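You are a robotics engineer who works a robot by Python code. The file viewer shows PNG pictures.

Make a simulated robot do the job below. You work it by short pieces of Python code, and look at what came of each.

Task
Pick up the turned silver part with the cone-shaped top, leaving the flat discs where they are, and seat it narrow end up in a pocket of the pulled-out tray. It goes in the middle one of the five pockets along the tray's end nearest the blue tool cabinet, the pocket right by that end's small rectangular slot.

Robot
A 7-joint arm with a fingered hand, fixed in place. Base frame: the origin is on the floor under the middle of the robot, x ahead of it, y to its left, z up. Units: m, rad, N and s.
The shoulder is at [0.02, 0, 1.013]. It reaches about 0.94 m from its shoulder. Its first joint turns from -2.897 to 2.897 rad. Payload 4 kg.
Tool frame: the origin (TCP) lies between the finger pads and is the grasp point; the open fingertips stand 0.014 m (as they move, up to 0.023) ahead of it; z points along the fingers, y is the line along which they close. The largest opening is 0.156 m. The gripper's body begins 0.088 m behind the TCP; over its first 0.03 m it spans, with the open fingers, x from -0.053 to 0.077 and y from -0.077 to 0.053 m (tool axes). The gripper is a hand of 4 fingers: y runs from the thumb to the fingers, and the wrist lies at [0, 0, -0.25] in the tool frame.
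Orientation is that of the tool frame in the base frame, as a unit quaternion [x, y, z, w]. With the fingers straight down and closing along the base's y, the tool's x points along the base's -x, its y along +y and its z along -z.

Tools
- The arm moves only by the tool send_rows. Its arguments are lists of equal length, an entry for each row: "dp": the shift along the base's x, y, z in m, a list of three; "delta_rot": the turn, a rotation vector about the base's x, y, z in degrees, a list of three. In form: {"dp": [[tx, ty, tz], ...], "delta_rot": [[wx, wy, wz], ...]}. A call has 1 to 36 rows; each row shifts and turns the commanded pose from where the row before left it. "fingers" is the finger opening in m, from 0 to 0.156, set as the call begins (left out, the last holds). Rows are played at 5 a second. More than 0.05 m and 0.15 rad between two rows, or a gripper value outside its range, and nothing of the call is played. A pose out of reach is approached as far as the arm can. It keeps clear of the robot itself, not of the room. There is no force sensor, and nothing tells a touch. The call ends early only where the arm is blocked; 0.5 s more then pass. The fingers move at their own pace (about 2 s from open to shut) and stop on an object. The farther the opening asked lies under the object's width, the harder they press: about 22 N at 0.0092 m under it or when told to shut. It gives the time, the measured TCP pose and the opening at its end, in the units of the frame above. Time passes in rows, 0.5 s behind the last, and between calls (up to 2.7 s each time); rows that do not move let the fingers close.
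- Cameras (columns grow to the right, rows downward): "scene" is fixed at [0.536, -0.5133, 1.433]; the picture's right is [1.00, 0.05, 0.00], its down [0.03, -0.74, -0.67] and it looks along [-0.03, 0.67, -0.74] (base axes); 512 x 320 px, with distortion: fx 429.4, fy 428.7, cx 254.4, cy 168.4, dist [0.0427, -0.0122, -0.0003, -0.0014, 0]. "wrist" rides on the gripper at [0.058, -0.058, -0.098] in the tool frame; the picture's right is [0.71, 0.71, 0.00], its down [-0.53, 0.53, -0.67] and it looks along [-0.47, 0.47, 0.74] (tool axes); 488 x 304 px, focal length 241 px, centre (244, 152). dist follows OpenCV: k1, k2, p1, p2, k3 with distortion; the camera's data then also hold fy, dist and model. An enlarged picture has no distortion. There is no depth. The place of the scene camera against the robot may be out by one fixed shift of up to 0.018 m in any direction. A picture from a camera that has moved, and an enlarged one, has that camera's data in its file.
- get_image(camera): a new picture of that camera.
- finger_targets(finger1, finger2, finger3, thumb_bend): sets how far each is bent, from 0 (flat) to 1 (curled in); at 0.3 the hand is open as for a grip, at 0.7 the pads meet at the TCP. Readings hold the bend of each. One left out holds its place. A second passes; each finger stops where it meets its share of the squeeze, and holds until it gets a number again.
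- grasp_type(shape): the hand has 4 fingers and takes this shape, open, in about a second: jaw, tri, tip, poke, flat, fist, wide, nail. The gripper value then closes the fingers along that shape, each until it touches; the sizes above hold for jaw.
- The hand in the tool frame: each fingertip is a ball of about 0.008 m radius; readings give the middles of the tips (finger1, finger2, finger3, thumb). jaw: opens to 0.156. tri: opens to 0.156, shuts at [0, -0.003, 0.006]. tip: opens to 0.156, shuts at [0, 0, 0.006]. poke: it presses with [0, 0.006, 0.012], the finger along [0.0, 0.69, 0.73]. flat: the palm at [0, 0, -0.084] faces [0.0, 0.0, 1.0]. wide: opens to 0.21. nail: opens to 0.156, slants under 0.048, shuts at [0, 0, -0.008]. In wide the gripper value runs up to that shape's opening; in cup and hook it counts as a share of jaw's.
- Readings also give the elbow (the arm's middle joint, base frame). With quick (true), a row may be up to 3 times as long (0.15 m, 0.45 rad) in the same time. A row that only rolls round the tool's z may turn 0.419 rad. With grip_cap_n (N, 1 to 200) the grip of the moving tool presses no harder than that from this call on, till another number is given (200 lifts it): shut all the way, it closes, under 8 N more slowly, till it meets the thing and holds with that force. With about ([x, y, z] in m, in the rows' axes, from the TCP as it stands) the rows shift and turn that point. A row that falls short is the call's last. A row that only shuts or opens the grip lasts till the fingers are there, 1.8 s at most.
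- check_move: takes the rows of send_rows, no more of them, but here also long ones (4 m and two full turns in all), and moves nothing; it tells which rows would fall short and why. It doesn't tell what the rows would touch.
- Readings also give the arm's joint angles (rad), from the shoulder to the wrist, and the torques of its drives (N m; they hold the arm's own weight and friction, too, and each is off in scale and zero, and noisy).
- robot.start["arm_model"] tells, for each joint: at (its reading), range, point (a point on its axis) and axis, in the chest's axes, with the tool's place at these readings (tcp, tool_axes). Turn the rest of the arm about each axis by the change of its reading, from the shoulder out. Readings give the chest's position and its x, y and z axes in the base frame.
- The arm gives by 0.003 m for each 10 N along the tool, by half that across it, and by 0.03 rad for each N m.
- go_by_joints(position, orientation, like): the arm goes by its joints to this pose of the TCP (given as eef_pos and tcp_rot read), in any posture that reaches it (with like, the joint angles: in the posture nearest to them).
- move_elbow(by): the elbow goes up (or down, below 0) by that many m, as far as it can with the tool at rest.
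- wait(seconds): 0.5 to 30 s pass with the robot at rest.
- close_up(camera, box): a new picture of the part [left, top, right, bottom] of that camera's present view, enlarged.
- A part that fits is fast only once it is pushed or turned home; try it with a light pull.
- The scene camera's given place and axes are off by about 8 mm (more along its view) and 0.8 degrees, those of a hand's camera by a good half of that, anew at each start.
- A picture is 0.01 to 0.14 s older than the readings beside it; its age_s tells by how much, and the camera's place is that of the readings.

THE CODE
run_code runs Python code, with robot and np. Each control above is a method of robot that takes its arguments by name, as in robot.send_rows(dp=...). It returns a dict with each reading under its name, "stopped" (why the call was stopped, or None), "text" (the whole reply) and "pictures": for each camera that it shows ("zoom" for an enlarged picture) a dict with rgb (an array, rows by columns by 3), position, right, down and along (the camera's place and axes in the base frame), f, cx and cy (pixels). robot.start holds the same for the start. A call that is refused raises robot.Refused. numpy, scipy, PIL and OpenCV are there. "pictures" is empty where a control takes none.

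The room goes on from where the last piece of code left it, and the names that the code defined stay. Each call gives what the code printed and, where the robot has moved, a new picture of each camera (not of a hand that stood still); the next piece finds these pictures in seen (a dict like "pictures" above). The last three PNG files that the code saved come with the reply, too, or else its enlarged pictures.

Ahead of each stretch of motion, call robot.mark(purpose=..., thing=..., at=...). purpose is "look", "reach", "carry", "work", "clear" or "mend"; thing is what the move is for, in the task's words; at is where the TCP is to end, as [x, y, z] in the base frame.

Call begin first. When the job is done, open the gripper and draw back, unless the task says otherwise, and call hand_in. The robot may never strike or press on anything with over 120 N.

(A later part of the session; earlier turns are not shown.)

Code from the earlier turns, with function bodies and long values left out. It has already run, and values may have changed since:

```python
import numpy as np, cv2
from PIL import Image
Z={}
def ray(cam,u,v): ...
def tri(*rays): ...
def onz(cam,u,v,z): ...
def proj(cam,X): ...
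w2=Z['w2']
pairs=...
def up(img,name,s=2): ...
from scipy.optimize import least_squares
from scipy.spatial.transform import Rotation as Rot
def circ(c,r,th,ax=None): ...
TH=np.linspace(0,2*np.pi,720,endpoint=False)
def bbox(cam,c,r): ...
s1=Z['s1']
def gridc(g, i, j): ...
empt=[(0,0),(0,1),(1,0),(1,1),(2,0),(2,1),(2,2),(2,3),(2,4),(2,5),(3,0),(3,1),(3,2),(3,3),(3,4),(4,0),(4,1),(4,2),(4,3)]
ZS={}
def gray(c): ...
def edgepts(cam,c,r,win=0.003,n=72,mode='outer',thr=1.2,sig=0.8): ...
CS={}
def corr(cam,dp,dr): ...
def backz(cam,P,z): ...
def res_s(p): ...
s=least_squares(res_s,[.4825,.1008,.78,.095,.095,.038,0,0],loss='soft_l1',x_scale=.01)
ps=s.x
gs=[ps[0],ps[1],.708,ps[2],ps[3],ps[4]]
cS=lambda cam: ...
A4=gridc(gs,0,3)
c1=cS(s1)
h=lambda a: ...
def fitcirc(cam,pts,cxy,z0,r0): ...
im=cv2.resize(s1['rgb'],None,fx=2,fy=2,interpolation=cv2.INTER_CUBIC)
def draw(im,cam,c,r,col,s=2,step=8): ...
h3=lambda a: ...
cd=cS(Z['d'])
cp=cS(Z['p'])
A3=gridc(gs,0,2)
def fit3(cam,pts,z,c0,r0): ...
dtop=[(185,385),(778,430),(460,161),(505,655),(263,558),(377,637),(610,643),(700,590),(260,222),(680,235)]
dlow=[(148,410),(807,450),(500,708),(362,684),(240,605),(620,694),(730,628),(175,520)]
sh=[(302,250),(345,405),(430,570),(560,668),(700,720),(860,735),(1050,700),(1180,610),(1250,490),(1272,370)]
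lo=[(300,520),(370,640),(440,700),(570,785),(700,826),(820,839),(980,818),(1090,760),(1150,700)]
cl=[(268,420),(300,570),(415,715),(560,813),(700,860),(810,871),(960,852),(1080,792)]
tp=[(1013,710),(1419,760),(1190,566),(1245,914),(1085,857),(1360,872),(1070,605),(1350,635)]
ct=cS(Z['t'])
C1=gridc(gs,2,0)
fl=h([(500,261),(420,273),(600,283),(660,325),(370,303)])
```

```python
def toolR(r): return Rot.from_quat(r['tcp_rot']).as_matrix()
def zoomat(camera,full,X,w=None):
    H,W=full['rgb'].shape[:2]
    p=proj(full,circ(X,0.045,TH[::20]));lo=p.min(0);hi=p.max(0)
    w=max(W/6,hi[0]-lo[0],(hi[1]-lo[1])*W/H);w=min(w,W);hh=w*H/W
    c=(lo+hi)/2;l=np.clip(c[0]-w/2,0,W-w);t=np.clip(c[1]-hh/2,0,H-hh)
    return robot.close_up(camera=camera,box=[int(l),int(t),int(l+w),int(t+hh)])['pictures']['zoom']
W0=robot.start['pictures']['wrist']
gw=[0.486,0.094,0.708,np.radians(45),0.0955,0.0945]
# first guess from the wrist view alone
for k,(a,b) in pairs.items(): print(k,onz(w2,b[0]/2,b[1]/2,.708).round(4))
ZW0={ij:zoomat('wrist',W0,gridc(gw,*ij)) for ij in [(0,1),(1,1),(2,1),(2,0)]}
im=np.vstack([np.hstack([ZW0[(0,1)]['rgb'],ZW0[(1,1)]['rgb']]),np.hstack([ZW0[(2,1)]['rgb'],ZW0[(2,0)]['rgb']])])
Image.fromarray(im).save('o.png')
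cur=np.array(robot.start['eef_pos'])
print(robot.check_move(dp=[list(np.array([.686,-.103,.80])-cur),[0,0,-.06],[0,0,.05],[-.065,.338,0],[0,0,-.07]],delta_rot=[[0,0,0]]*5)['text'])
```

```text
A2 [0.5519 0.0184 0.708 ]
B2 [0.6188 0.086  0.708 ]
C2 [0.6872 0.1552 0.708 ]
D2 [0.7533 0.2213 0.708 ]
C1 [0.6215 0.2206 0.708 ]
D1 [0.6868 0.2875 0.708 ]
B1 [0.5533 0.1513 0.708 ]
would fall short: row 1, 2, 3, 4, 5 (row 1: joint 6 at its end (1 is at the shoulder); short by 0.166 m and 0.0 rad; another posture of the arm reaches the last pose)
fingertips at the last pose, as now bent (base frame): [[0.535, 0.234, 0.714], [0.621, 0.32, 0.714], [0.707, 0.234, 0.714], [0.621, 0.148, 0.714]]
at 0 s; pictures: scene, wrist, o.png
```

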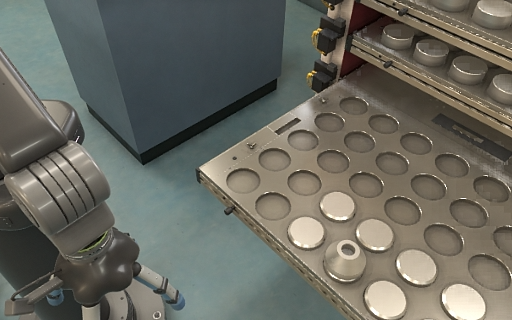

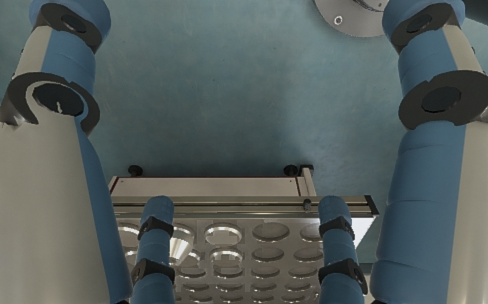

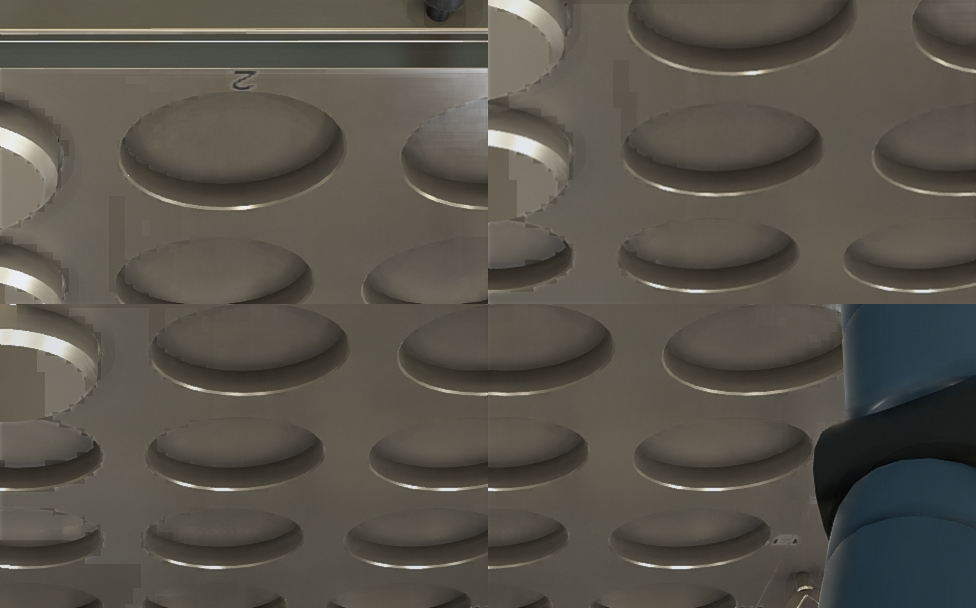

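```python
AM=robot.start['arm_model'];q0=np.array(AM['at']);PT=np.array(AM['point']);AX=np.array(AM['axis']);AX/=np.linalg.norm(AX,axis=1)[:,None]
RG=np.array(AM['range']);CH=np.array(robot.start['chest position'])
def fk(q,full=False):
    R=np.eye(3);t=np.zeros(3);pts=[]
    for i in range(7):
        pts.append(R@PT[i]+t+CH)
        Ri=Rot.from_rotvec(AX[i]*(q[i]-q0[i])).as_matrix()
        t=t+R@(PT[i]-Ri@PT[i]);R=R@Ri
    p=R@np.array(AM['tcp'])+t+CH;Rt=R@np.array(AM['tool_axes']).T
    return (p,Rt,np.array(pts)) if full else (p,Rt)
Rd=np.diag([-1.,1,-1])
def ik(p,R,qi,w=0.002,qref=None):
    qref=qi if qref is None else qref
    def f(q):
        a,b=fk(q);return np.r_[a-p,0.3*Rot.from_matrix(b@R.T).as_rotvec(),w*(q-qref)]
    s=least_squares(f,np.clip(qi,RG[:,0]+1e-3,RG[:,1]-1e-3),bounds=(RG[:,0],RG[:,1]));return s.x,np.linalg.norm(s.fun[:6])
rng=np.random.default_rng(0)
for name,p in (('pre',[.686,-.108,.81]),('grasp',[.686,-.108,.745]),('place',[.621,.225,.73])):
    sol=[]
    for n in range(40):
        q,e=ik(np.array(p),Rd,rng.uniform(RG[:,0],RG[:,1]),w=0.0003)
        if e<0.001: sol.append(q)
    print(name,len(sol))
    sol.sort(key=lambda q:np.abs(q-q0).sum())
    for q in sol[:14]: print('  ',q.round(2),'elbow',fk(q,True)[2][3].round(2),'margin',np.minimum(q-RG[:,0],RG[:,1]-q).min().round(2))
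```

```text
pre 14
   [ 0.06  1.16 -0.3   0.67 -2.86 -1.34  1.32] elbow [ 0.33 -0.03  1.11] margin 0.0
   [ 0.06  1.16 -0.3   0.67 -2.86 -1.34  1.32] elbow [ 0.33 -0.03  1.11] margin 0.0
   [ 0.05  1.16 -0.31  0.67 -2.85 -1.34  1.32] elbow [ 0.33 -0.03  1.11] margin 0.02
   [ 0.26  1.16  0.3   0.67  2.86 -1.34  1.5 ] elbow [ 0.33 -0.07  1.11] margin 0.0
   [ 0.31  1.18  0.44  0.67  2.73 -1.35  1.54] elbow [ 0.32 -0.08  1.11] margin 0.14
   [-0.06  1.22 -0.68  0.67 -2.49 -1.39  1.22] elbow [ 0.34 -0.    1.1 ] margin 0.37
   [ 0.41  1.24  0.78  0.67  2.4  -1.4   1.62] elbow [ 0.32 -0.1   1.09] margin 0.46
   [ 0.47  1.32  1.05  0.67  2.13 -1.47  1.68] elbow [ 0.32 -0.12  1.08] margin 0.54
   [ 0.47  1.33  1.08  0.67  2.1  -1.48  1.68] elbow [ 0.32 -0.12  1.08] margin 0.53
   [-0.17  1.35 -1.16  0.67 -2.03 -1.5   1.13] elbow [0.34 0.02 1.07] margin 0.51
   [ 0.51  1.45  1.45  0.67  1.74 -1.59  1.72] elbow [ 0.32 -0.13  1.05] margin 0.42
   [ 0.51  1.48  1.52  0.67  1.67 -1.61  1.73] elbow [ 0.32 -0.13  1.04] margin 0.39
   [-0.19  1.53 -1.67  0.67 -1.52 -1.66  1.09] elbow [0.35 0.03 1.03] margin 0.35
   [-2.69 -1.29 -2.18  0.67  2.22 -1.45  1.66] elbow [ 0.32 -0.11  1.08] margin 0.17
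grasp 12
   [ 0.    1.27 -0.46  0.69 -2.68 -1.25  1.27] elbow [ 0.34 -0.02  1.08] margin 0.18
   [-0.02  1.28 -0.51  0.69 -2.62 -1.26  1.25] elbow [ 0.34 -0.01  1.08] margin 0.24
   [ 0.37  1.3   0.64  0.69  2.5  -1.28  1.61] elbow [ 0.33 -0.1   1.07] margin 0.37
   [ 0.41  1.33  0.78  0.69  2.35 -1.31  1.64] elbow [ 0.33 -0.11  1.06] margin 0.51
   [-0.09  1.33 -0.78  0.69 -2.36 -1.31  1.18] elbow [0.34 0.   1.06] margin 0.5
   [-0.14  1.38 -0.96  0.69 -2.18 -1.35  1.15] elbow [0.35 0.01 1.05] margin 0.65
   [ 0.47  1.4   1.01  0.69  2.12 -1.37  1.69] elbow [ 0.32 -0.12  1.05] margin 0.64
   [-0.15  1.41 -1.04  0.69 -2.09 -1.38  1.13] elbow [0.35 0.02 1.05] margin 0.63
   [-0.16  1.43 -1.09  0.69 -2.04 -1.39  1.12] elbow [0.35 0.02 1.04] margin 0.61
   [-0.18  1.46 -1.19  0.69 -1.94 -1.42  1.11] elbow [0.35 0.02 1.04] margin 0.59
   [-0.19  1.49 -1.27  0.69 -1.86 -1.45  1.1 ] elbow [0.35 0.02 1.03] margin 0.56
   [-0.04  1.91 -2.57  0.69 -0.56 -1.82  1.24] elbow [ 0.34 -0.01  0.94] margin 0.0
place 12
   [-0.49  1.11 -0.27  0.99 -2.86 -1.07  1.81] elbow [0.3  0.14 1.12] margin 0.0
   [-0.22  1.12  0.27  0.99  2.86 -1.07  2.06] elbow [0.32 0.08 1.12] margin 0.0
   [-0.53  1.12 -0.34  0.99 -2.79 -1.08  1.78] elbow [0.29 0.14 1.12] margin 0.07
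   [-0.05  1.2   0.66  0.99  2.47 -1.14  2.22] elbow [0.33 0.04 1.1 ] margin 0.4
   [ 0.03  1.26  0.85  0.99  2.27 -1.2   2.28] elbow [0.34 0.02 1.09] margin 0.59
   [ 0.11  1.38  1.12  0.99  1.99 -1.31  2.35] elbow [ 0.34 -0.    1.06] margin 0.65
   [-0.87  1.49 -1.33  0.99 -1.77 -1.41  1.47] elbow [0.26 0.22 1.03] margin 0.57
   [-0.88  1.53 -1.4   0.99 -1.7  -1.45  1.47] elbow [0.26 0.23 1.02] margin 0.53
   [-0.87  1.74 -1.76  0.99 -1.33 -1.64  1.48] elbow [0.26 0.22 0.97] margin 0.32
   [ 2.28 -1.46  1.86  0.99 -1.82 -1.39  1.48] elbow [0.26 0.22 1.04] margin 0.0
   [ 2.28 -1.46  1.87  0.99 -1.84 -1.38  1.48] elbow [0.26 0.22 1.04] margin 0.01
   [ 2.29 -1.45  1.89  0.99 -1.85 -1.38  1.48] elbow [0.26 0.22 1.04] margin 0.01
at 0 s; pictures: none, as the robot has not moved
```

```python
qs=np.array(robot.start['joint angles'])
tipsT=np.array([[.094,0,.014],[0,.094,.014],[-.094,0,.014],[0,-.094,.014],[.075,-.075,-.09],[0,0,0]])
def sim(qa,qb,show=False):
    pa=fk(qa)[0];pb=fk(qb)[0];dev=0;low=9;far=-9;tilt=0;L=0;pp=pa;rot=0;Rp=fk(qa)[1]
    for s in np.linspace(0,1,41):
        p,R,pts=fk(qa+(qb-qa)*s,True);T=p+tipsT@R.T
        d=np.linalg.norm(np.cross(p-pa,pb-pa))/np.linalg.norm(pb-pa);dev=max(dev,d);L+=np.linalg.norm(p-pp);pp=p
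        rot+=Rot.from_matrix(R@Rp.T).magnitude();Rp=R
        uu=(T[:,0]-.486+T[:,1]-.094)/2**.5
        if (uu>-.08).any(): low=min(low,T[uu>-.08,2].min())
        far=max(far,uu.max());tl=np.degrees(np.arccos(-R[2,2]));tilt=max(tilt,tl)
        if show and round(s*40)%4==0: print(round(s,2),p.round(3),'tilt',round(tl),'lowest',T[:,2].min().round(3),'u',uu.max().round(2))
    return dict(dev=round(dev,3),low=round(low,3),far=round(far,3),tilt=round(tilt),L=round(L,2),rot=round(np.degrees(rot)))
OPT={}
for yaw in (0,90,180,-90):
    R=Rot.from_euler('z',yaw,degrees=True).as_matrix()@Rd
    for sg,qi in (('R',[0.41,1.24,0.78,0.67,2.4,-1.4,1.62]),('R2',[0.5,1.4,1.3,0.67,1.9,-1.55,1.7]),('L',[-0.09,1.25,-0.78,.67,-2.4,-1.4,1.2]),('L2',[-0.18,1.4,-1.3,.67,-1.9,-1.55,1.1])):
        qi=np.array(qi);qi[6]=(qi[6]-np.radians(yaw)+np.pi)%(2*np.pi)-np.pi
        q,e=ik(np.array([.686,-.108,.83]),R,qi,w=0.0005);OPT[yaw,sg]=(q,R)
        print(yaw,sg,q.round(2),round(e,4),sim(qs,q))
```

```text
code12:12: RuntimeWarning: invalid value encountered in arccos
  far=max(far,uu.max());tl=np.degrees(np.arccos(-R[2,2]));tilt=max(tilt,tl)
0 R [ 0.4   1.22  0.79  0.65  2.41 -1.44  1.62] 0.0 {'dev': np.float64(0.257), 'low': np.float64(0.809), 'far': np.float64(0.065), 'tilt': 66, 'L': np.float64(0.77), 'rot': 373}
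0 R2 [ 0.49  1.37  1.3   0.65  1.9  -1.57  1.7 ] 0.0 {'dev': np.float64(0.224), 'low': np.float64(0.815), 'far': np.float64(0.144), 'tilt': 70, 'L': np.float64(0.81), 'rot': 376}
0 L [-0.08  1.22 -0.79  0.65 -2.41 -1.44  1.21] 0.0 {'dev': np.float64(0.336), 'low': np.float64(0.812), 'far': np.float64(0.097), 'tilt': 67, 'L': np.float64(0.93), 'rot': 180}
0 L2 [-0.17  1.37 -1.31  0.65 -1.9  -1.57  1.12] 0.0 {'dev': np.float64(0.384), 'low': np.float64(0.815), 'far': np.float64(0.077), 'tilt': 71, 'L': np.float64(1.02), 'rot': 189}
90 R [ 0.4   1.22  0.79  0.65  2.41 -1.44  0.05] 0.0 {'dev': np.float64(0.257), 'low': np.float64(0.81), 'far': np.float64(0.065), 'tilt': 66, 'L': np.float64(0.77), 'rot': 294}
90 R2 [ 0.49  1.37  1.3   0.65  1.9  -1.57  0.13] 0.0 {'dev': np.float64(0.224), 'low': np.float64(0.815), 'far': np.float64(0.143), 'tilt': 70, 'L': np.float64(0.81), 'rot': 299}
90 L [-0.08  1.22 -0.79  0.65 -2.41 -1.44 -0.36] 0.0 {'dev': np.float64(0.335), 'low': np.float64(0.813), 'far': np.float64(0.095), 'tilt': 67, 'L': np.float64(0.93), 'rot': 183}
90 L2 [-0.17  1.37 -1.31  0.65 -1.9  -1.57 -0.45] 0.0 {'dev': np.float64(0.384), 'low': np.float64(0.816), 'far': np.float64(0.075), 'tilt': 71, 'L': np.float64(1.02), 'rot': 191}
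180 R [ 0.4   1.22  0.79  0.65  2.41 -1.44 -1.53] 0.0 {'dev': np.float64(0.257), 'low': np.float64(0.811), 'far': np.float64(0.105), 'tilt': 66, 'L': np.float64(0.77), 'rot': 225}
180 R2 [ 0.49  1.37  1.3   0.65  1.9  -1.57 -1.44] 0.0 {'dev': np.float64(0.224), 'low': np.float64(0.816), 'far': np.float64(0.138), 'tilt': 70, 'L': np.float64(0.81), 'rot': 231}
180 L [-0.08  1.22 -0.79  0.65 -2.41 -1.44 -1.94] 0.0 {'dev': np.float64(0.336), 'low': np.float64(0.814), 'far': np.float64(0.105), 'tilt': 67, 'L': np.float64(0.93), 'rot': 224}
180 L2 [-0.17  1.37 -1.31  0.65 -1.9  -1.57 -2.02] 0.0 {'dev': np.float64(0.384), 'low': np.float64(0.816), 'far': np.float64(0.105), 'tilt': 71, 'L': np.float64(1.02), 'rot': 229}
-90 R [ 0.5   1.4   1.4   0.65  1.81 -1.6  -3.  ] 0.0 {'dev': np.float64(0.221), 'low': np.float64(0.816), 'far': np.float64(0.161), 'tilt': 71, 'L': np.float64(0.82), 'rot': 185}
-90 R2 [ 0.5   1.41  1.4   0.65  1.81 -1.6  -3.  ] 0.0 {'dev': np.float64(0.221), 'low': np.float64(0.816), 'far': np.float64(0.162), 'tilt': 71, 'L': np.float64(0.82), 'rot': 185}
-90 L [-0.08  1.22 -0.79  0.65 -2.41 -1.44  2.78] 0.0 {'dev': np.float64(0.336), 'low': np.float64(0.811), 'far': np.float64(0.106), 'tilt': 67, 'L': np.float64(0.93), 'rot': 219}
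-90 L2 [-0.17  1.37 -1.31  0.65 -1.9  -1.57  2.69] 0.0 {'dev': np.float64(0.384), 'low': np.float64(0.815), 'far': np.float64(0.084), 'tilt': 71, 'L': np.float64(1.02), 'rot': 227}
at 0 s; pictures: none, as the robot has not moved
```

```python
q,Rg=OPT[90,'L']
pre=np.array([.686,-.108,.835])
q,e=ik(pre,Rg,q,w=0.0005);print(q.round(3),e);print(sim(qs,q,True))
quat=Rot.from_matrix(Rg).as_quat()
robot.mark(purpose='reach',thing='turned silver part with the cone-shaped top',at=pre.tolist())
try:
    r=robot.go_by_joints(position=pre.tolist(),orientation=quat.tolist(),like=q.tolist());print(r['text'])
except robot.Refused as ex: print('refused',ex)
```

```text
[-0.08   1.217 -0.789  0.643 -2.407 -1.451 -0.362] 5.0745512726337555e-08
0.0 [ 0.34  -0.268  0.857] tilt 0 lowest 0.843 u -0.29
0.1 [ 0.399 -0.366  0.872] tilt 19 lowest 0.83 u -0.32
0.2 [ 0.474 -0.437  0.908] tilt 37 lowest 0.846 u -0.31
0.3 [ 0.56  -0.468  0.954] tilt 52 lowest 0.879 u -0.27
0.4 [ 0.647 -0.455  0.992] tilt 62 lowest 0.912 u -0.19
0.5 [ 0.723 -0.401  1.01 ] tilt 67 lowest 0.927 u -0.09
0.6 [ 0.774 -0.322  1.   ] tilt 64 lowest 0.917 u -0.0
0.7 [ 0.792 -0.238  0.963] tilt 55 lowest 0.885 u 0.06
0.8 [ 0.776 -0.168  0.911] tilt 40 lowest 0.847 u 0.09
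0.9 [ 0.736 -0.125  0.863] tilt 21 lowest 0.821 u 0.09
Traceback (most recent call last):
  File "code13", line 4, in <module>
    q,e=ik(pre,Rg,q,w=0.0005);print(q.round(3),e);print(sim(qs,q,True))
                                                        ~~~^^^^^^^^^^^
  File "code12", line 13, in sim
    if show and round(s*40)%4==0: print(round(s,2),p.round(3),'tilt',round(tl),'lowest',T[:,2].min().round(3),'u',uu.max().round(2))
                                                                     ~~~~~^^^^
ValueError: cannot convert float NaN to integer
at 0 s; pictures: none, as the robot has not moved
```

```python
quat=Rot.from_matrix(Rg).as_quat()
robot.mark(purpose='reach',thing='turned silver part with the cone-shaped top',at=pre.tolist())
try:
    r=robot.go_by_joints(position=pre.tolist(),orientation=quat.tolist(),like=q.tolist());print(r['text'])
except robot.Refused as ex: print('refused',ex)
```

```text
t: 4.9
eef_pos: [0.6863, -0.1081, 0.8347]
tcp_rot: [-0.707, 0.707, 0.001, -0.001]
gripper_width: 0.1558
shape: jaw
bend: [0.3, 0.3, 0.3, 0.3]
fingertips: [[0.086, -0.0002, 0.0066], [-0.0007, 0.0864, 0.0059], [-0.0864, 0.0001, 0.0053], [0.0001, -0.0851, 0.0051]]
joint angles: [-0.068, 1.22, -0.766, 0.625, -2.428, -1.457, -0.354]
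joint torques: [0.29, -21.01, -4.68, -5.69, 0.03, 0.16, 0.12]
elbow: [0.3347, -0.0087, 1.1017]
chest position: [0.0, -0.0008, 1.0131]
chest axes: [[1.0, 0.0, 0.0], [0.0, 1.0, 0.0], [0.0, 0.0, 1.0]]
at 5 s; pictures: scene, wrist
```

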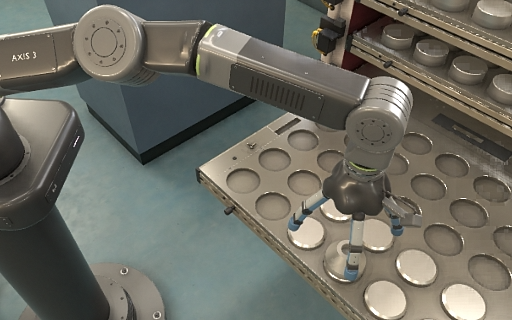

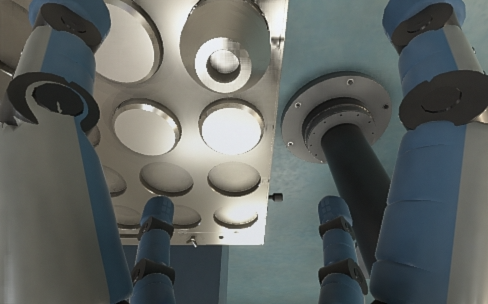

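```python
r1=r;W1=seen['wrist'];print({a:(b if a!='rgb' else b.shape) for a,b in W1.items()})
gw=[0.486,0.097,0.708,np.radians(45),0.0965,0.0947]
ZW1={ij:zoomat('wrist',W1,gridc(gw,*ij)) for ij in [(0,1),(1,1),(0,0),(0,2),(1,2)]}
Z['top1']=robot.close_up(camera='wrist',box=[144,0,310,104])['pictures']['zoom']
Z['fL']=robot.close_up(camera='wrist',box=[116,186,198,237])['pictures']['zoom']
Z['fR']=robot.close_up(camera='wrist',box=[294,186,376,237])['pictures']['zoom']
Z['sf']=robot.close_up(camera='scene',box=[270,195,430,295])['pictures']['zoom']
im=np.vstack([np.hstack([ZW1[(0,1)]['rgb'],ZW1[(1,1)]['rgb']]),np.hstack([ZW1[(0,2)]['rgb'],ZW1[(1,2)]['rgb']]),np.hstack([Z['fL']['rgb'],Z['fR']['rgb']])])
Image.fromarray(im).save('o.png');up(Z['top1']['rgb'],'t.png',3);up(Z['sf']['rgb'],'sf.png',3)
```

```text
{'position': array([ 0.745 , -0.1667,  0.9318]), 'right': array([-0.7075, -0.7068,  0.0021]), 'down': array([-0.5235,  0.5259,  0.6704]), 'along': array([-0.4749,  0.4731, -0.742 ]), 'f': 241.1, 'cx': 244.0, 'cy': 152.0, 'age_s': 0.033, 'rgb': (304, 488, 3)}
at 5 s; pictures: o.png, t.png, sf.png
```

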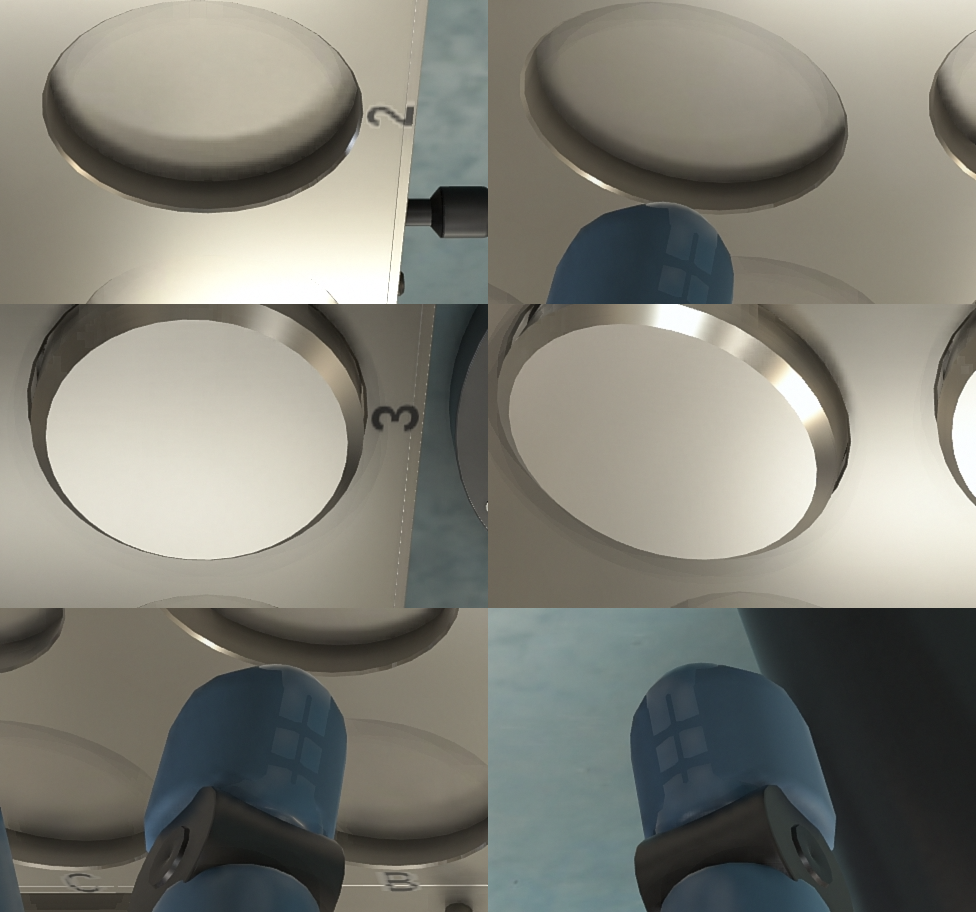

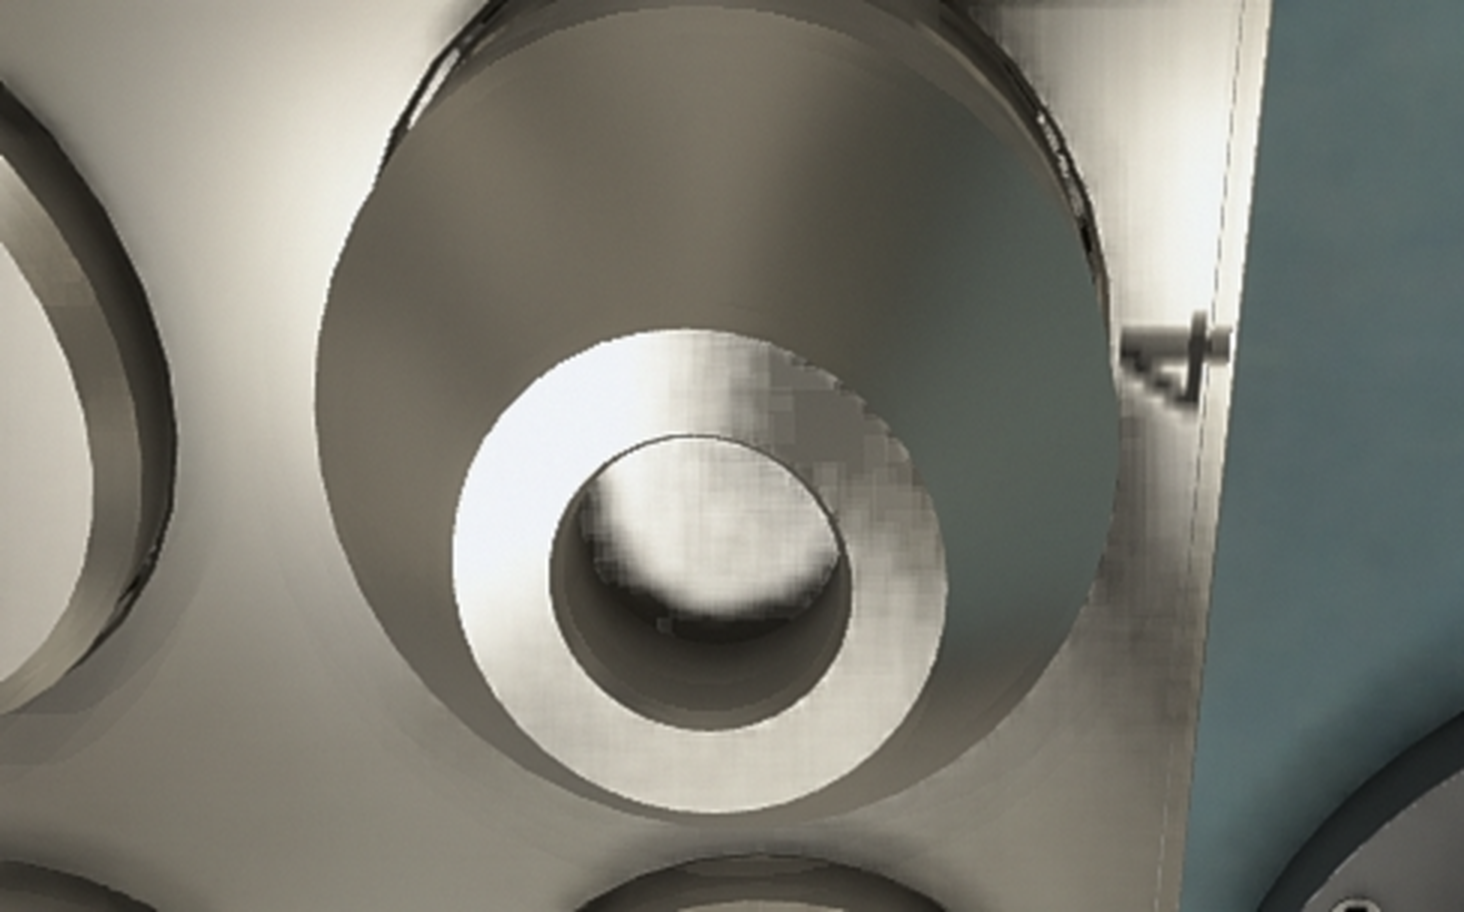

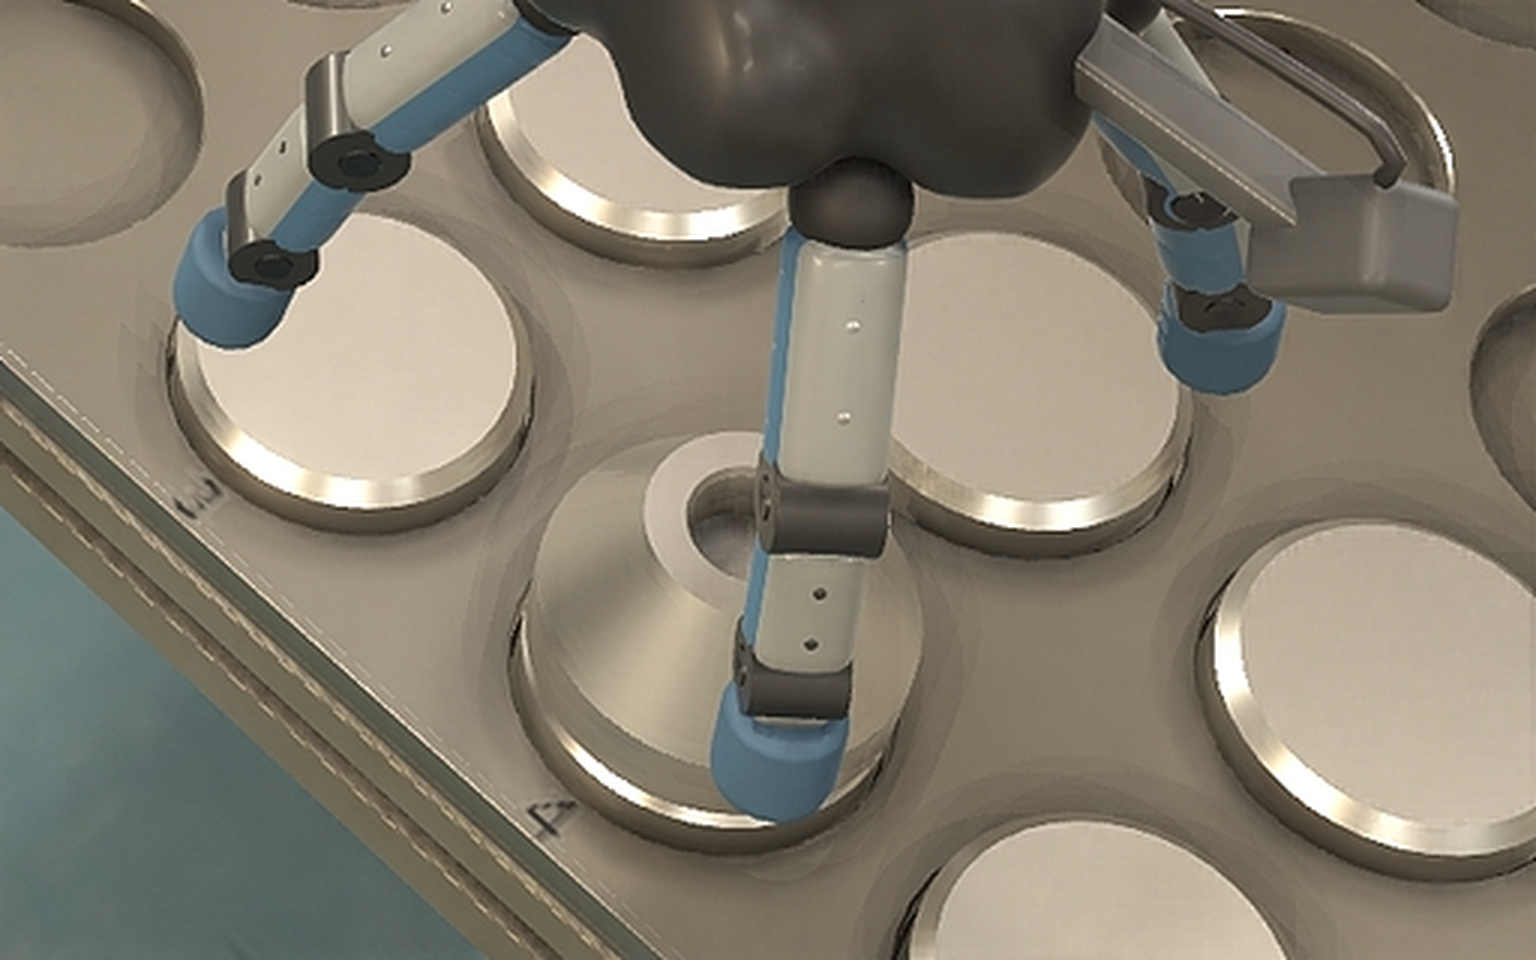

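```python
def refine(cam,c,r,wins=(0.005,0.003,0.0015),mode='outer',thr=1.2,tol=0.0006,n=72,fixr=False):
    c=np.array(c,float)
    for win in wins:
        e=edgepts(cam,c,r,win,mode=mode,thr=thr,n=n);X=backz(cam,e,c[2])
        s=least_squares(lambda p:np.r_[np.hypot(X[:,0]-p[0],X[:,1]-p[1])-p[2],(p[2]-r)*(30 if fixr else 0)],[c[0],c[1],r],loss='cauchy',f_scale=0.0003)
        c=np.array([s.x[0],s.x[1],c[2]]);r=s.x[2]
    f=s.fun[:-1];return c,r,e[np.abs(f)<tol],np.median(np.abs(f))
def seed(cam,b,z):
    b=np.array(b,float);c=onz(cam,b[:2].mean(),b[2:].mean(),z)
    s=least_squares(lambda p:bbox(cam,[p[0],p[1],z],p[2])-b,[c[0],c[1],0.03]);return np.array([s.x[0],s.x[1],z]),s.x[2]
OBS=[] # (view, camera, thing, points)
for ij in empt: OBS.append(('S',ZS[ij],('pocket',ij),CS[ij][2]))
def add(view,cam,thing,b,z,**k):
    c,r=seed(cam,b,z);c,r,e,m=refine(cam,c,r,**k);print(view,thing,c.round(4),round(r,4),len(e),round(m*1000,2));OBS.append((view,cam,thing,e));return cam,e
sh=[]
w=(0.0015,0.001)
sh.append(add('W',ZW1[(0,1)],('pocket',(0,1)),[42,362,0,212],.708,wins=w,thr=.7))
sh.append(add('W',ZW1[(1,1)],('pocket',(1,1)),[520-488,848-488,1,213],.708,wins=w,thr=.7))
sh.append(add('W',ZW1[(0,2)],('disc',(0,2)),[46,347,320-304,559-304],.720,wins=w,mode='max'))
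sh.append(add('W',ZW1[(1,2)],('disc',(1,2)),[509-488,817-488,323-304,559-304],.720,wins=w,mode='max'))
sh.append(add('W',Z['top1'],('top',),h3([452,947,328,813]),.765,wins=w,mode='max'))
sh.append(add('W',Z['top1'],('shoulder',),h3([315,1120,6,824]),.7365,wins=(0.001,0.0007),mode='max',thr=.7))
sh.append(add('W',ZW0[(0,1)],('pocket',(0,1)),[119,346,91,210],.708,wins=(.003,.002),thr=.7,tol=.001))
sh.append(add('W',ZW0[(1,1)],('pocket',(1,1)),[622-488,823-488,102,196],.708,wins=(.003,.002),thr=.7,tol=.001))
sh.append(add('W',ZW0[(2,1)],('pocket',(2,1)),[146,325,418-304,491-304],.708,wins=(.003,.002),thr=.7,tol=.001))
sh.append(add('W',ZW0[(2,0)],('pocket',(2,0)),[634-488,812-488,418-304,491-304],.708,wins=(.003,.002),thr=.7,tol=.001))
sh.append(add('S',Z['d'],('disc',(0,2)),h3([185,778,161,655]),.720,wins=w,mode='max'))
sh.append(add('S',Z['s1'],('top',),h([420,682,113,339]),.765,wins=w,mode='max'))
OBS.append(('S',Z['p'],('shoulder',),h3([(302,250),(345,405),(430,570),(560,668),(700,720),(860,735),(1050,700),(1180,610),(1250,490),(1272,370)])))
ims=[]
for cam,e in sh:
    im=cam['rgb'].copy()
    for p in e: cv2.circle(im,tuple(int(round(x)) for x in p),1,(255,0,0),-1)
    ims.append(im[:304,:488])
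Image.fromarray(np.vstack([np.hstack(ims[i:i+3]) for i in range(0,12,3)])).save('o.png')
```

```text
W ('pocket', (0, 1)) [0.5735 0.0241 0.708 ] 0.0377 62 0.05
W ('pocket', (1, 1)) [0.6404 0.0915 0.708 ] 0.0376 61 0.07
W ('disc', (0, 2)) [ 0.6393 -0.0416  0.72  ] 0.0323 71 0.03
W ('disc', (1, 2)) [0.7059 0.0264 0.72  ] 0.0323 70 0.03
W ('top',) [ 0.7058 -0.1072  0.765 ] 0.0198 70 0.03
W ('shoulder',) [ 0.7054 -0.1067  0.7365] 0.0362 59 0.07
W ('pocket', (0, 1)) [0.5535 0.0201 0.708 ] 0.0379 65 0.1
W ('pocket', (1, 1)) [0.6207 0.0874 0.708 ] 0.0378 58 0.17
W ('pocket', (2, 1)) [0.6878 0.1548 0.708 ] 0.0378 60 0.21
W ('pocket', (2, 0)) [0.6213 0.2208 0.708 ] 0.0378 62 0.12
S ('disc', (0, 2)) [ 0.6169 -0.0336  0.72  ] 0.0327 72 0.1
S ('top',) [ 0.6843 -0.1006  0.765 ] 0.0202 72 0.05
at 5 s; pictures: o.png
```

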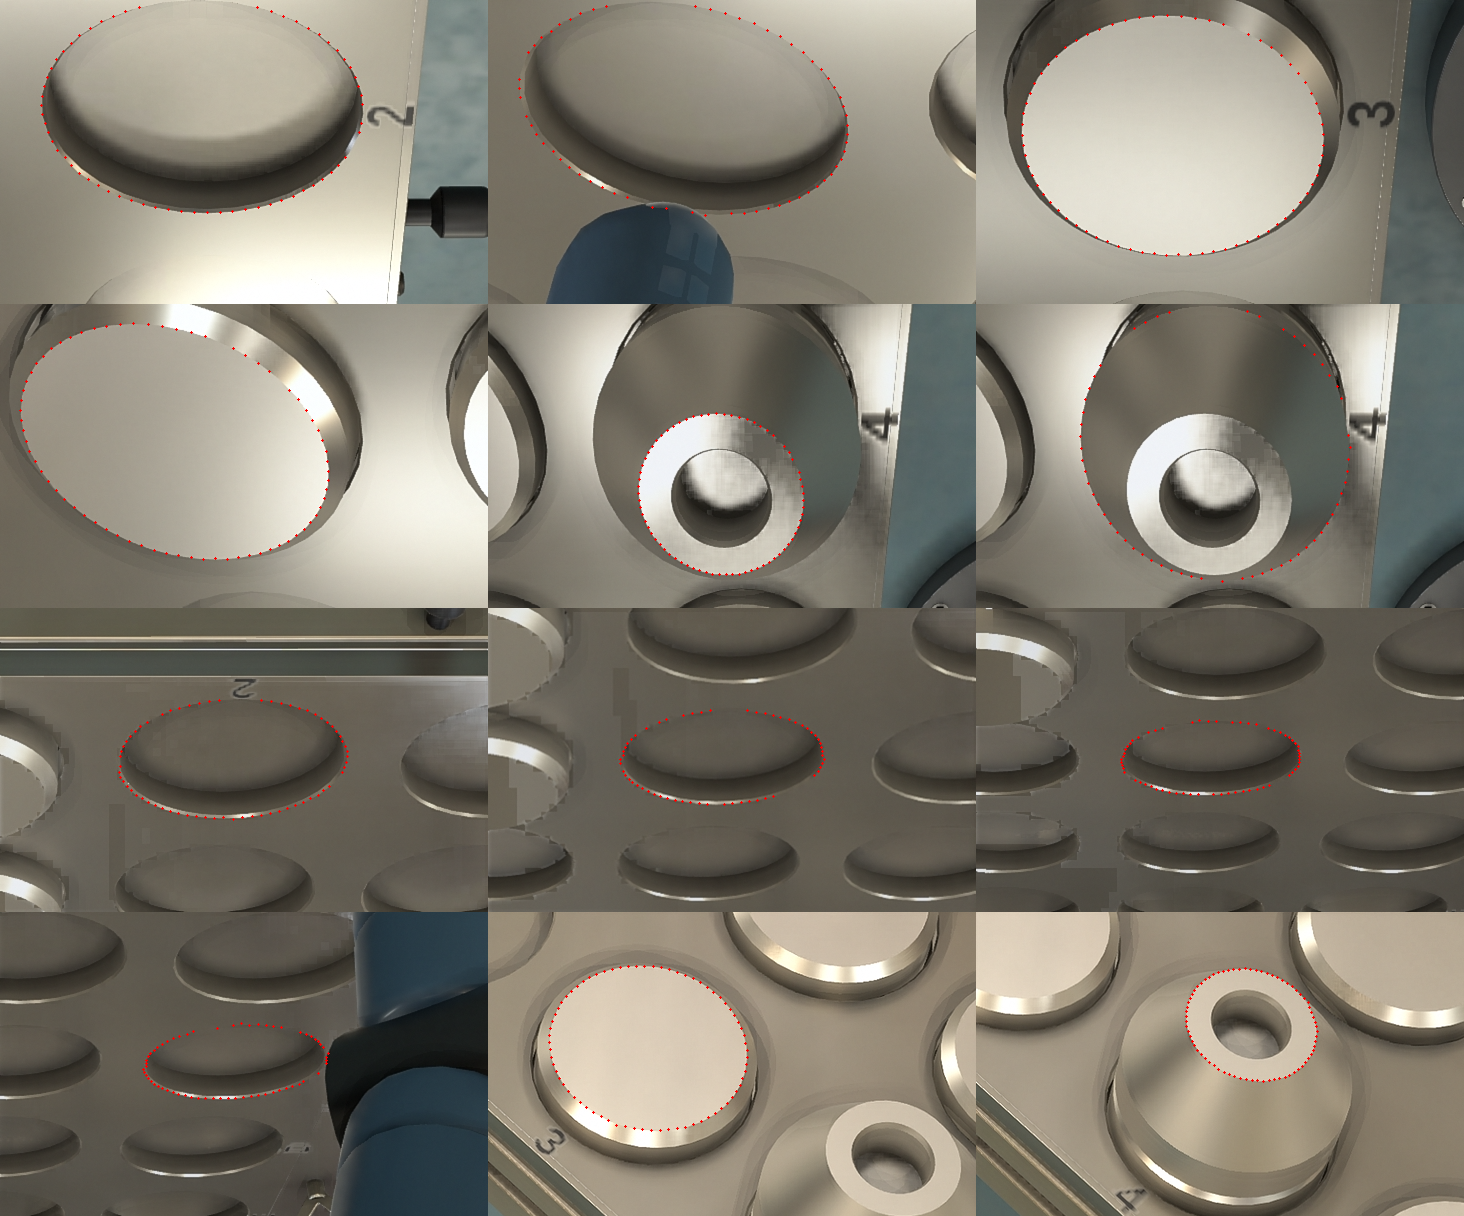

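```python
def wcorr(cam,t,w): # correction in the camera's own axes
    B=np.array([cam['right'],cam['down'],cam['along']]).T
    return corr(cam,B@t,B@w)
names=['x','y','z','yaw','pu','pv','rp','hd','rd','px','py','ht','rt','hs','rs','sx','sy','sz','sa','sb','sc','wx','wy','wz','wa','wb','wc']
x0=np.r_[.49,.1,.704,.785,.0965,.0947,.038,.012,.033,0,0,.057,.02,.0285,.0366,np.zeros(12)]
def unpack(p): return dict(zip(names,p))
def camof(P,view,cam):
    if view=='S': return corr(cam,np.array([P['sx'],P['sy'],P['sz']]),[P['sa'],P['sb'],P['sc']])
    return wcorr(cam,np.array([P['wx'],P['wy'],P['wz']]),np.array([P['wa'],P['wb'],P['wc']]))
def G(P): return [P['x'],P['y'],P['z'],P['yaw'],P['pu'],P['pv']]
def thingc(P,t):
    if t[0]=='pocket': return gridc(G(P),*t[1]),P['rp']
    if t[0]=='disc': return gridc(G(P),*t[1])+[0,0,P['hd']],P['rd']
    c=gridc(G(P),0,3)+[P['px'],P['py'],0]
    return (c+[0,0,P['ht']],P['rt']) if t[0]=='top' else (c+[0,0,P['hs']],P['rs'])
def tipsW(r): return np.array(r['eef_pos'])+np.array(r['fingertips'])@toolR(r).T
EXTRA=[]
def resid(p):
    P=unpack(p);out=[]
    for view,cam,t,e in OBS:
        c,r=thingc(P,t);X=backz(camof(P,view,cam),e,c[2])
        sg=0.00015*np.sqrt(len(e)/4)*(2 if t[0]=='disc' else 1)
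        out.append((np.hypot(*(X-c)[:,:2].T)-r)/sg)
    out.append(p[15:18]/0.010);out.append(p[18:21]/np.radians(.6));out.append(p[21:24]/0.003);out.append(p[24:27]/np.radians(.35))
    for f in EXTRA: out.append(np.atleast_1d(f(P)))
    return np.concatenate(out)
def solve():
    s=least_squares(resid,x0,x_scale=0.01);P=unpack(s.x);C=np.linalg.inv(s.jac.T@s.jac);sd=np.sqrt(np.diag(C))
    print('cost',round(s.cost,1),' '.join(f'{n}={v:.4f}({e*1000:.1f})' for n,v,e in zip(names,s.x,sd)))
    print('part',thingc(P,('top',))[0].round(4),'C1',gridc(G(P),2,0).round(4));return P
P=solve()
T=tipsW(r1)
im=cv2.resize(Z['sf']['rgb'],None,fx=3,fy=3,interpolation=cv2.INTER_CUBIC)
def ball(im,cam,X,r,s,col=(255,0,0)):
    p=proj(cam,X)[0];d=(X-cam['position'])@cam['along']
    cv2.circle(im,tuple(int(round((x+.5)*s-.5)) for x in p),int(r*cam['f']/d*s),col,1);cv2.circle(im,tuple(int(round((x+.5)*s-.5)) for x in p),2,col,-1)
for X in T: ball(im,camof(P,'S',Z['sf']),X,.008,3)
Image.fromarray(im).save('sf.png')
ims=[]
for k in ('fL','fR'):
    im=cv2.resize(Z[k]['rgb'],None,fx=1.5,fy=1.5,interpolation=cv2.INTER_CUBIC)
    for X in T[1:3]: ball(im,camof(P,'W',Z[k]),X,.008,1.5)
    ims.append(im)
Image.fromarray(np.hstack(ims)).save('o.png')
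```

```text
cost 163.4 x=0.4965(0.6) y=0.1009(0.9) z=0.7008(3.4) yaw=0.7868(4.4) pu=0.0979(0.7) pv=0.0960(0.7) rp=0.0388(0.3) hd=0.0125(0.2) rd=0.0333(0.3) px=0.0002(0.1) py=0.0001(0.2) ht=0.0576(0.5) rt=0.0206(0.2) hs=0.0294(0.4) rs=0.0374(0.3) sx=0.0068(2.4) sy=-0.0105(3.6) sz=0.0014(4.4) sa=0.0030(0.3) sb=-0.0104(0.5) sc=-0.0001(4.4) wx=0.0008(1.6) wy=0.0033(2.7) wz=0.0032(2.5) wa=0.0001(0.4) wb=-0.0010(3.0) wc=0.0012(3.3)
part [ 0.7005 -0.1023  0.7584] C1 [0.6348 0.2396 0.7008]
at 5 s; pictures: sf.png, o.png
```

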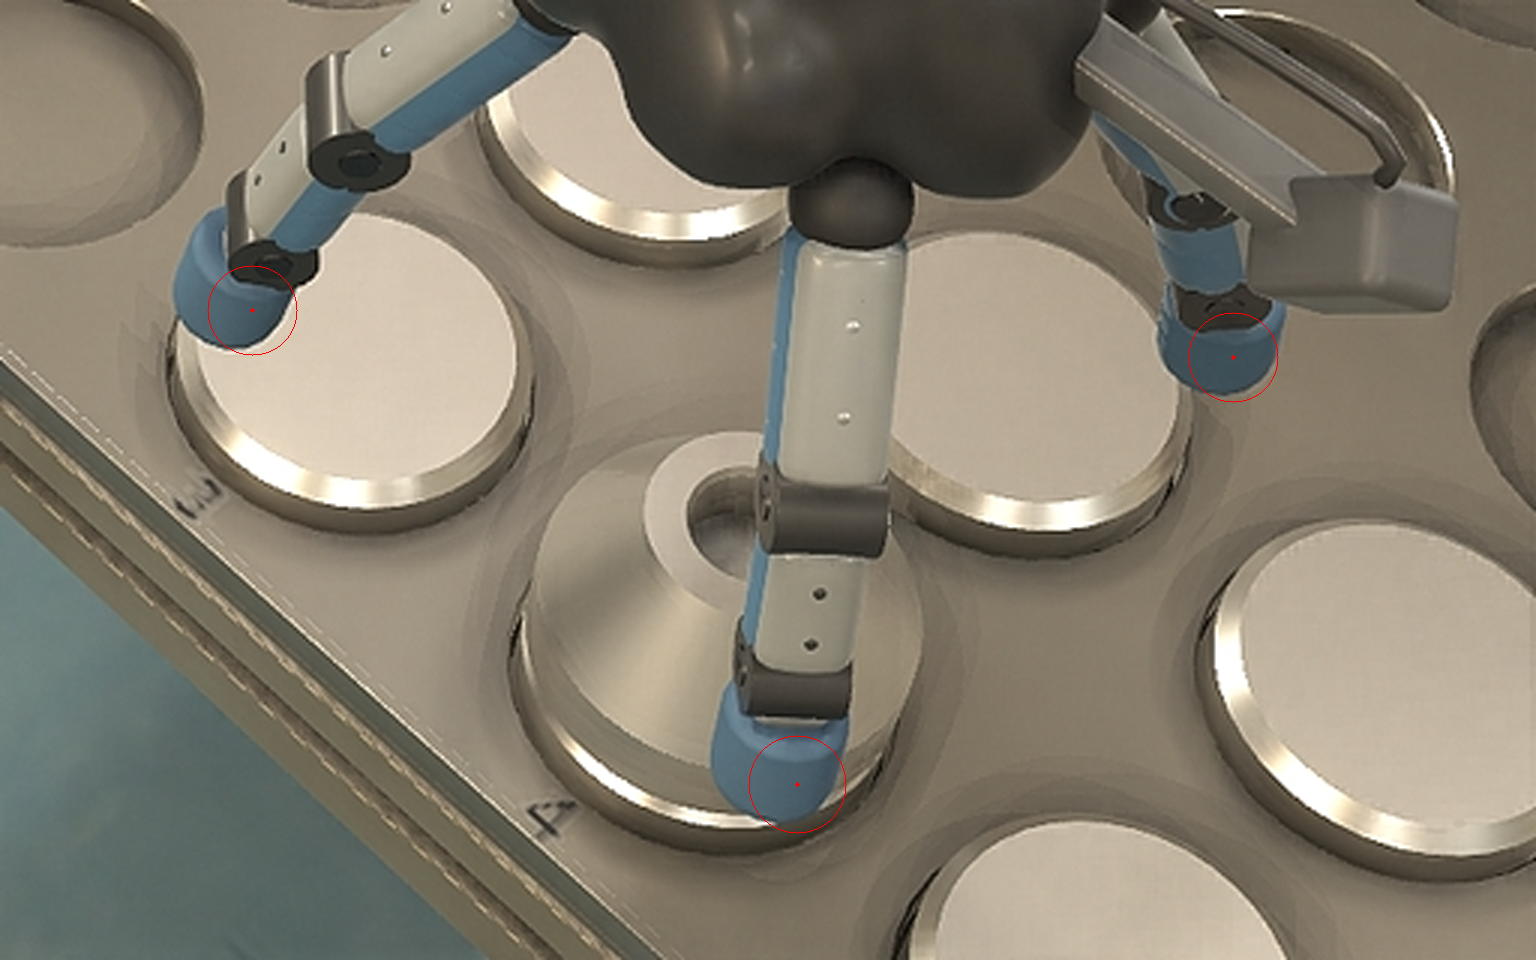

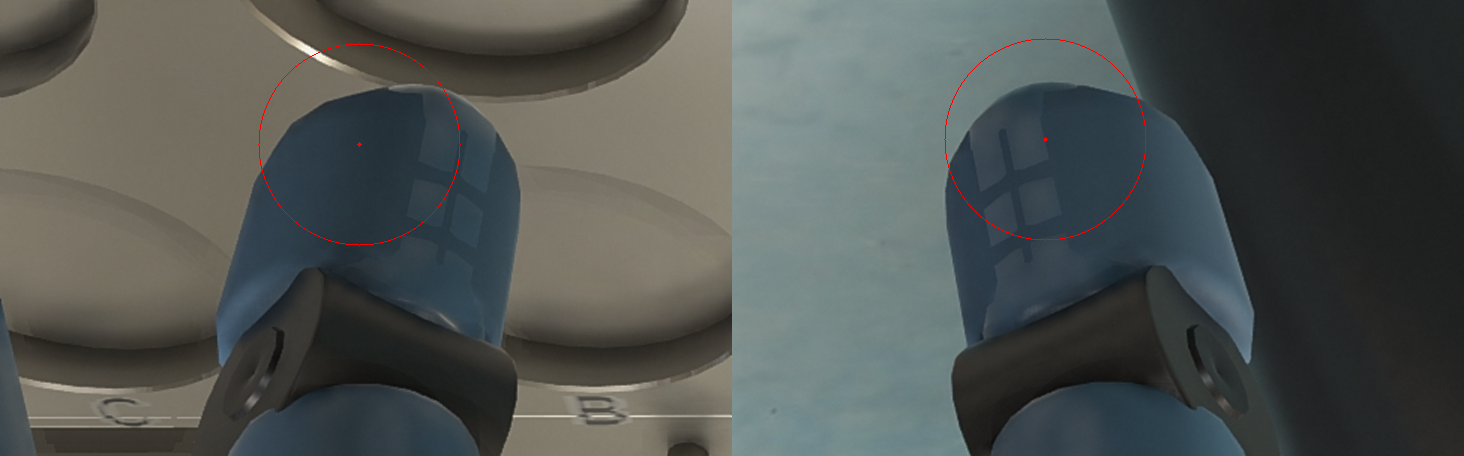

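```python
def tipcon(view,cam,X,px,sig):
    def f(P):
        c=camof(P,view,cam);d=(X-c['position'])@c['along']
        return (proj(c,X)[0]-px)*d/c['f']/sig
    return f
r1n=dict(r1);r1n['fingertips']=[[.086,0,.006],[0,.086,.006],[-.086,0,.006],[0,-.086,.006]]
T=tipsW(r1n)
EXTRA[:]=[tipcon('S',Z['sf'],T[1],h3([235,300]),.001),tipcon('S',Z['sf'],T[3],h3([1218,349]),.001),tipcon('S',Z['sf'],T[0],h3([778,774]),.001),
 tipcon('W',Z['fL'],T[2],(np.array([402,187])+.5)/1.5-.5,.0008),tipcon('W',Z['fR'],T[1],(np.array([1065-732,184])+.5)/1.5-.5,.0008)]
print(T)
P=solve()
for f in EXTRA: print(f(P).round(2))
```

```text
[[ 0.68628303 -0.1941      0.82870002]
 [ 0.60028337 -0.1081      0.8289433 ]
 [ 0.68628303 -0.0221      0.82870002]
 [ 0.77228268 -0.1081      0.82845674]]
cost 168.7 x=0.4965(0.3) y=0.1027(0.3) z=0.6959(0.6) yaw=0.7913(2.1) pu=0.0992(0.2) pv=0.0972(0.2) rp=0.0393(0.1) hd=0.0127(0.2) rd=0.0337(0.1) px=0.0002(0.1) py=0.0001(0.2) ht=0.0583(0.3) rt=0.0208(0.1) hs=0.0298(0.3) rs=0.0379(0.1) sx=0.0103(1.2) sy=-0.0164(1.0) sz=0.0057(1.4) sa=0.0030(0.3) sb=-0.0103(0.5) sc=0.0044(2.1) wx=-0.0019(0.7) wy=-0.0006(0.4) wz=0.0024(0.8) wa=-0.0003(0.3) wb=0.0021(1.4) wc=-0.0021(1.5)
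part [ 0.7041 -0.1022  0.7542] C1 [0.6359 0.2437 0.6959]
[1.35 0.19]
[-0.18  0.15]
[-0.29 -1.42]
[-0.96 -0.82]
[ 0.58 -0.33]
at 5 s; pictures: none, as the robot has not moved
```

```python
cmd=pre.copy()
def sm(s): s=np.clip(s,0,1);return s*s*(3-2*s)
def play(pts,**k):
    global cmd
    pts=np.array(pts);d=np.diff(np.vstack([cmd,pts]),axis=0)
    r=robot.send_rows(dp=d.tolist(),delta_rot=[[0,0,0]]*len(d),**k);cmd=pts[-1].copy();print(r['text']);return r
goal=np.array([.7040,-.1022,.744])
n=9;s=np.arange(1,n+1)/n
pts=np.c_[cmd[0]+(goal[0]-cmd[0])*sm(s*1.7),cmd[1]+(goal[1]-cmd[1])*sm(s*1.7),cmd[2]+(goal[2]-cmd[2])*sm(s)]
ck=robot.check_move(dp=np.diff(np.vstack([cmd,pts]),axis=0).tolist(),delta_rot=[[0,0,0]]*n)['text'];print(ck)
if 'would fall short' not in ck:
    robot.mark(purpose='reach',thing='turned silver part with the cone-shaped top',at=goal.tolist())
    r2=play(pts,fingers=0.10)
```

```text
every row is in reach
fingertips at the last pose, as now bent (base frame): [[0.704, -0.188, 0.738], [0.618, -0.102, 0.738], [0.704, -0.016, 0.738], [0.79, -0.102, 0.738]]
t: 7.1
eef_pos: [0.7049, -0.1026, 0.7448]
tcp_rot: [-0.707, 0.707, 0.001, -0.001]
gripper_width: 0.0996
shape: jaw
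bend: [0.45, 0.44, 0.44, 0.45]
fingertips: [[0.0578, -0.0001, 0.0066], [-0.0005, 0.058, 0.0059], [-0.0578, 0.0004, 0.0058], [0.0007, -0.0585, 0.0074]]
joint angles: [0.047, 1.492, -0.77, 0.276, -2.368, -1.456, -0.239]
joint torques: [0.39, -21.83, -2.84, -5.48, 0.13, 0.3, 0.1]
elbow: [0.3445, -0.0401, 1.0136]
joints allow a turn about the tool's z of: [3.142, -2.793]
chest position: [0.0, -0.0008, 1.0131]
chest axes: [[1.0, 0.0, 0.0], [0.0, 1.0, 0.0], [0.0, 0.0, 1.0]]
at 7 s; pictures: scene, wrist
```

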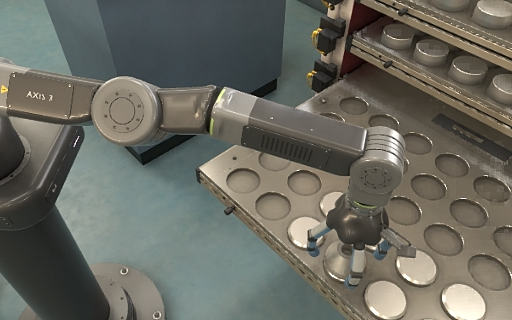

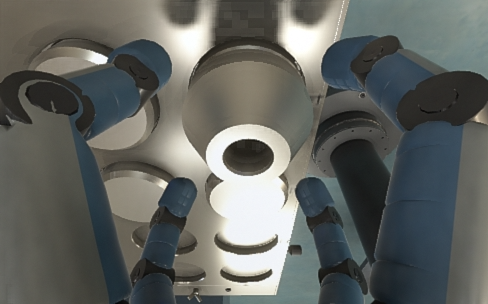

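```python
W2=seen['wrist']
Z['top2']=robot.close_up(camera='wrist',box=[190,112,310,187])['pictures']['zoom']
Z['all2']=robot.close_up(camera='wrist',box=[100,20,400,207])['pictures']['zoom']
Z['sf2']=robot.close_up(camera='scene',box=[296,228,400,293])['pictures']['zoom']
Z['A2_2']=robot.close_up(camera='wrist',box=[200,218,296,278])['pictures']['zoom']
cw=camof(P,'W',Z['all2']);cs=camof(P,'S',Z['sf2'])
r2n=dict(r2);r2n['fingertips']=[[.058,0,.0063],[0,.058,.0063],[-.058,0,.0063],[0,-.058,.0063]]
T2=tipsW(r2n)
for nm,c in (('a.png',cw),('sf.png',cs)):
    im=cv2.resize(c['rgb'],None,fx=3,fy=3,interpolation=cv2.INTER_CUBIC)
    for X in T2: ball(im,c,X,.008,3)
    for t in (('top',),('shoulder',),('pocket',(0,3))): draw(im,c,*thingc(P,t),(0,255,0),3)
    Image.fromarray(im).save(nm)
Image.fromarray(np.hstack([Z['top2']['rgb'],Z['A2_2']['rgb']])).save('o.png')
```

```text
at 7 s; pictures: a.png, sf.png, o.png
```

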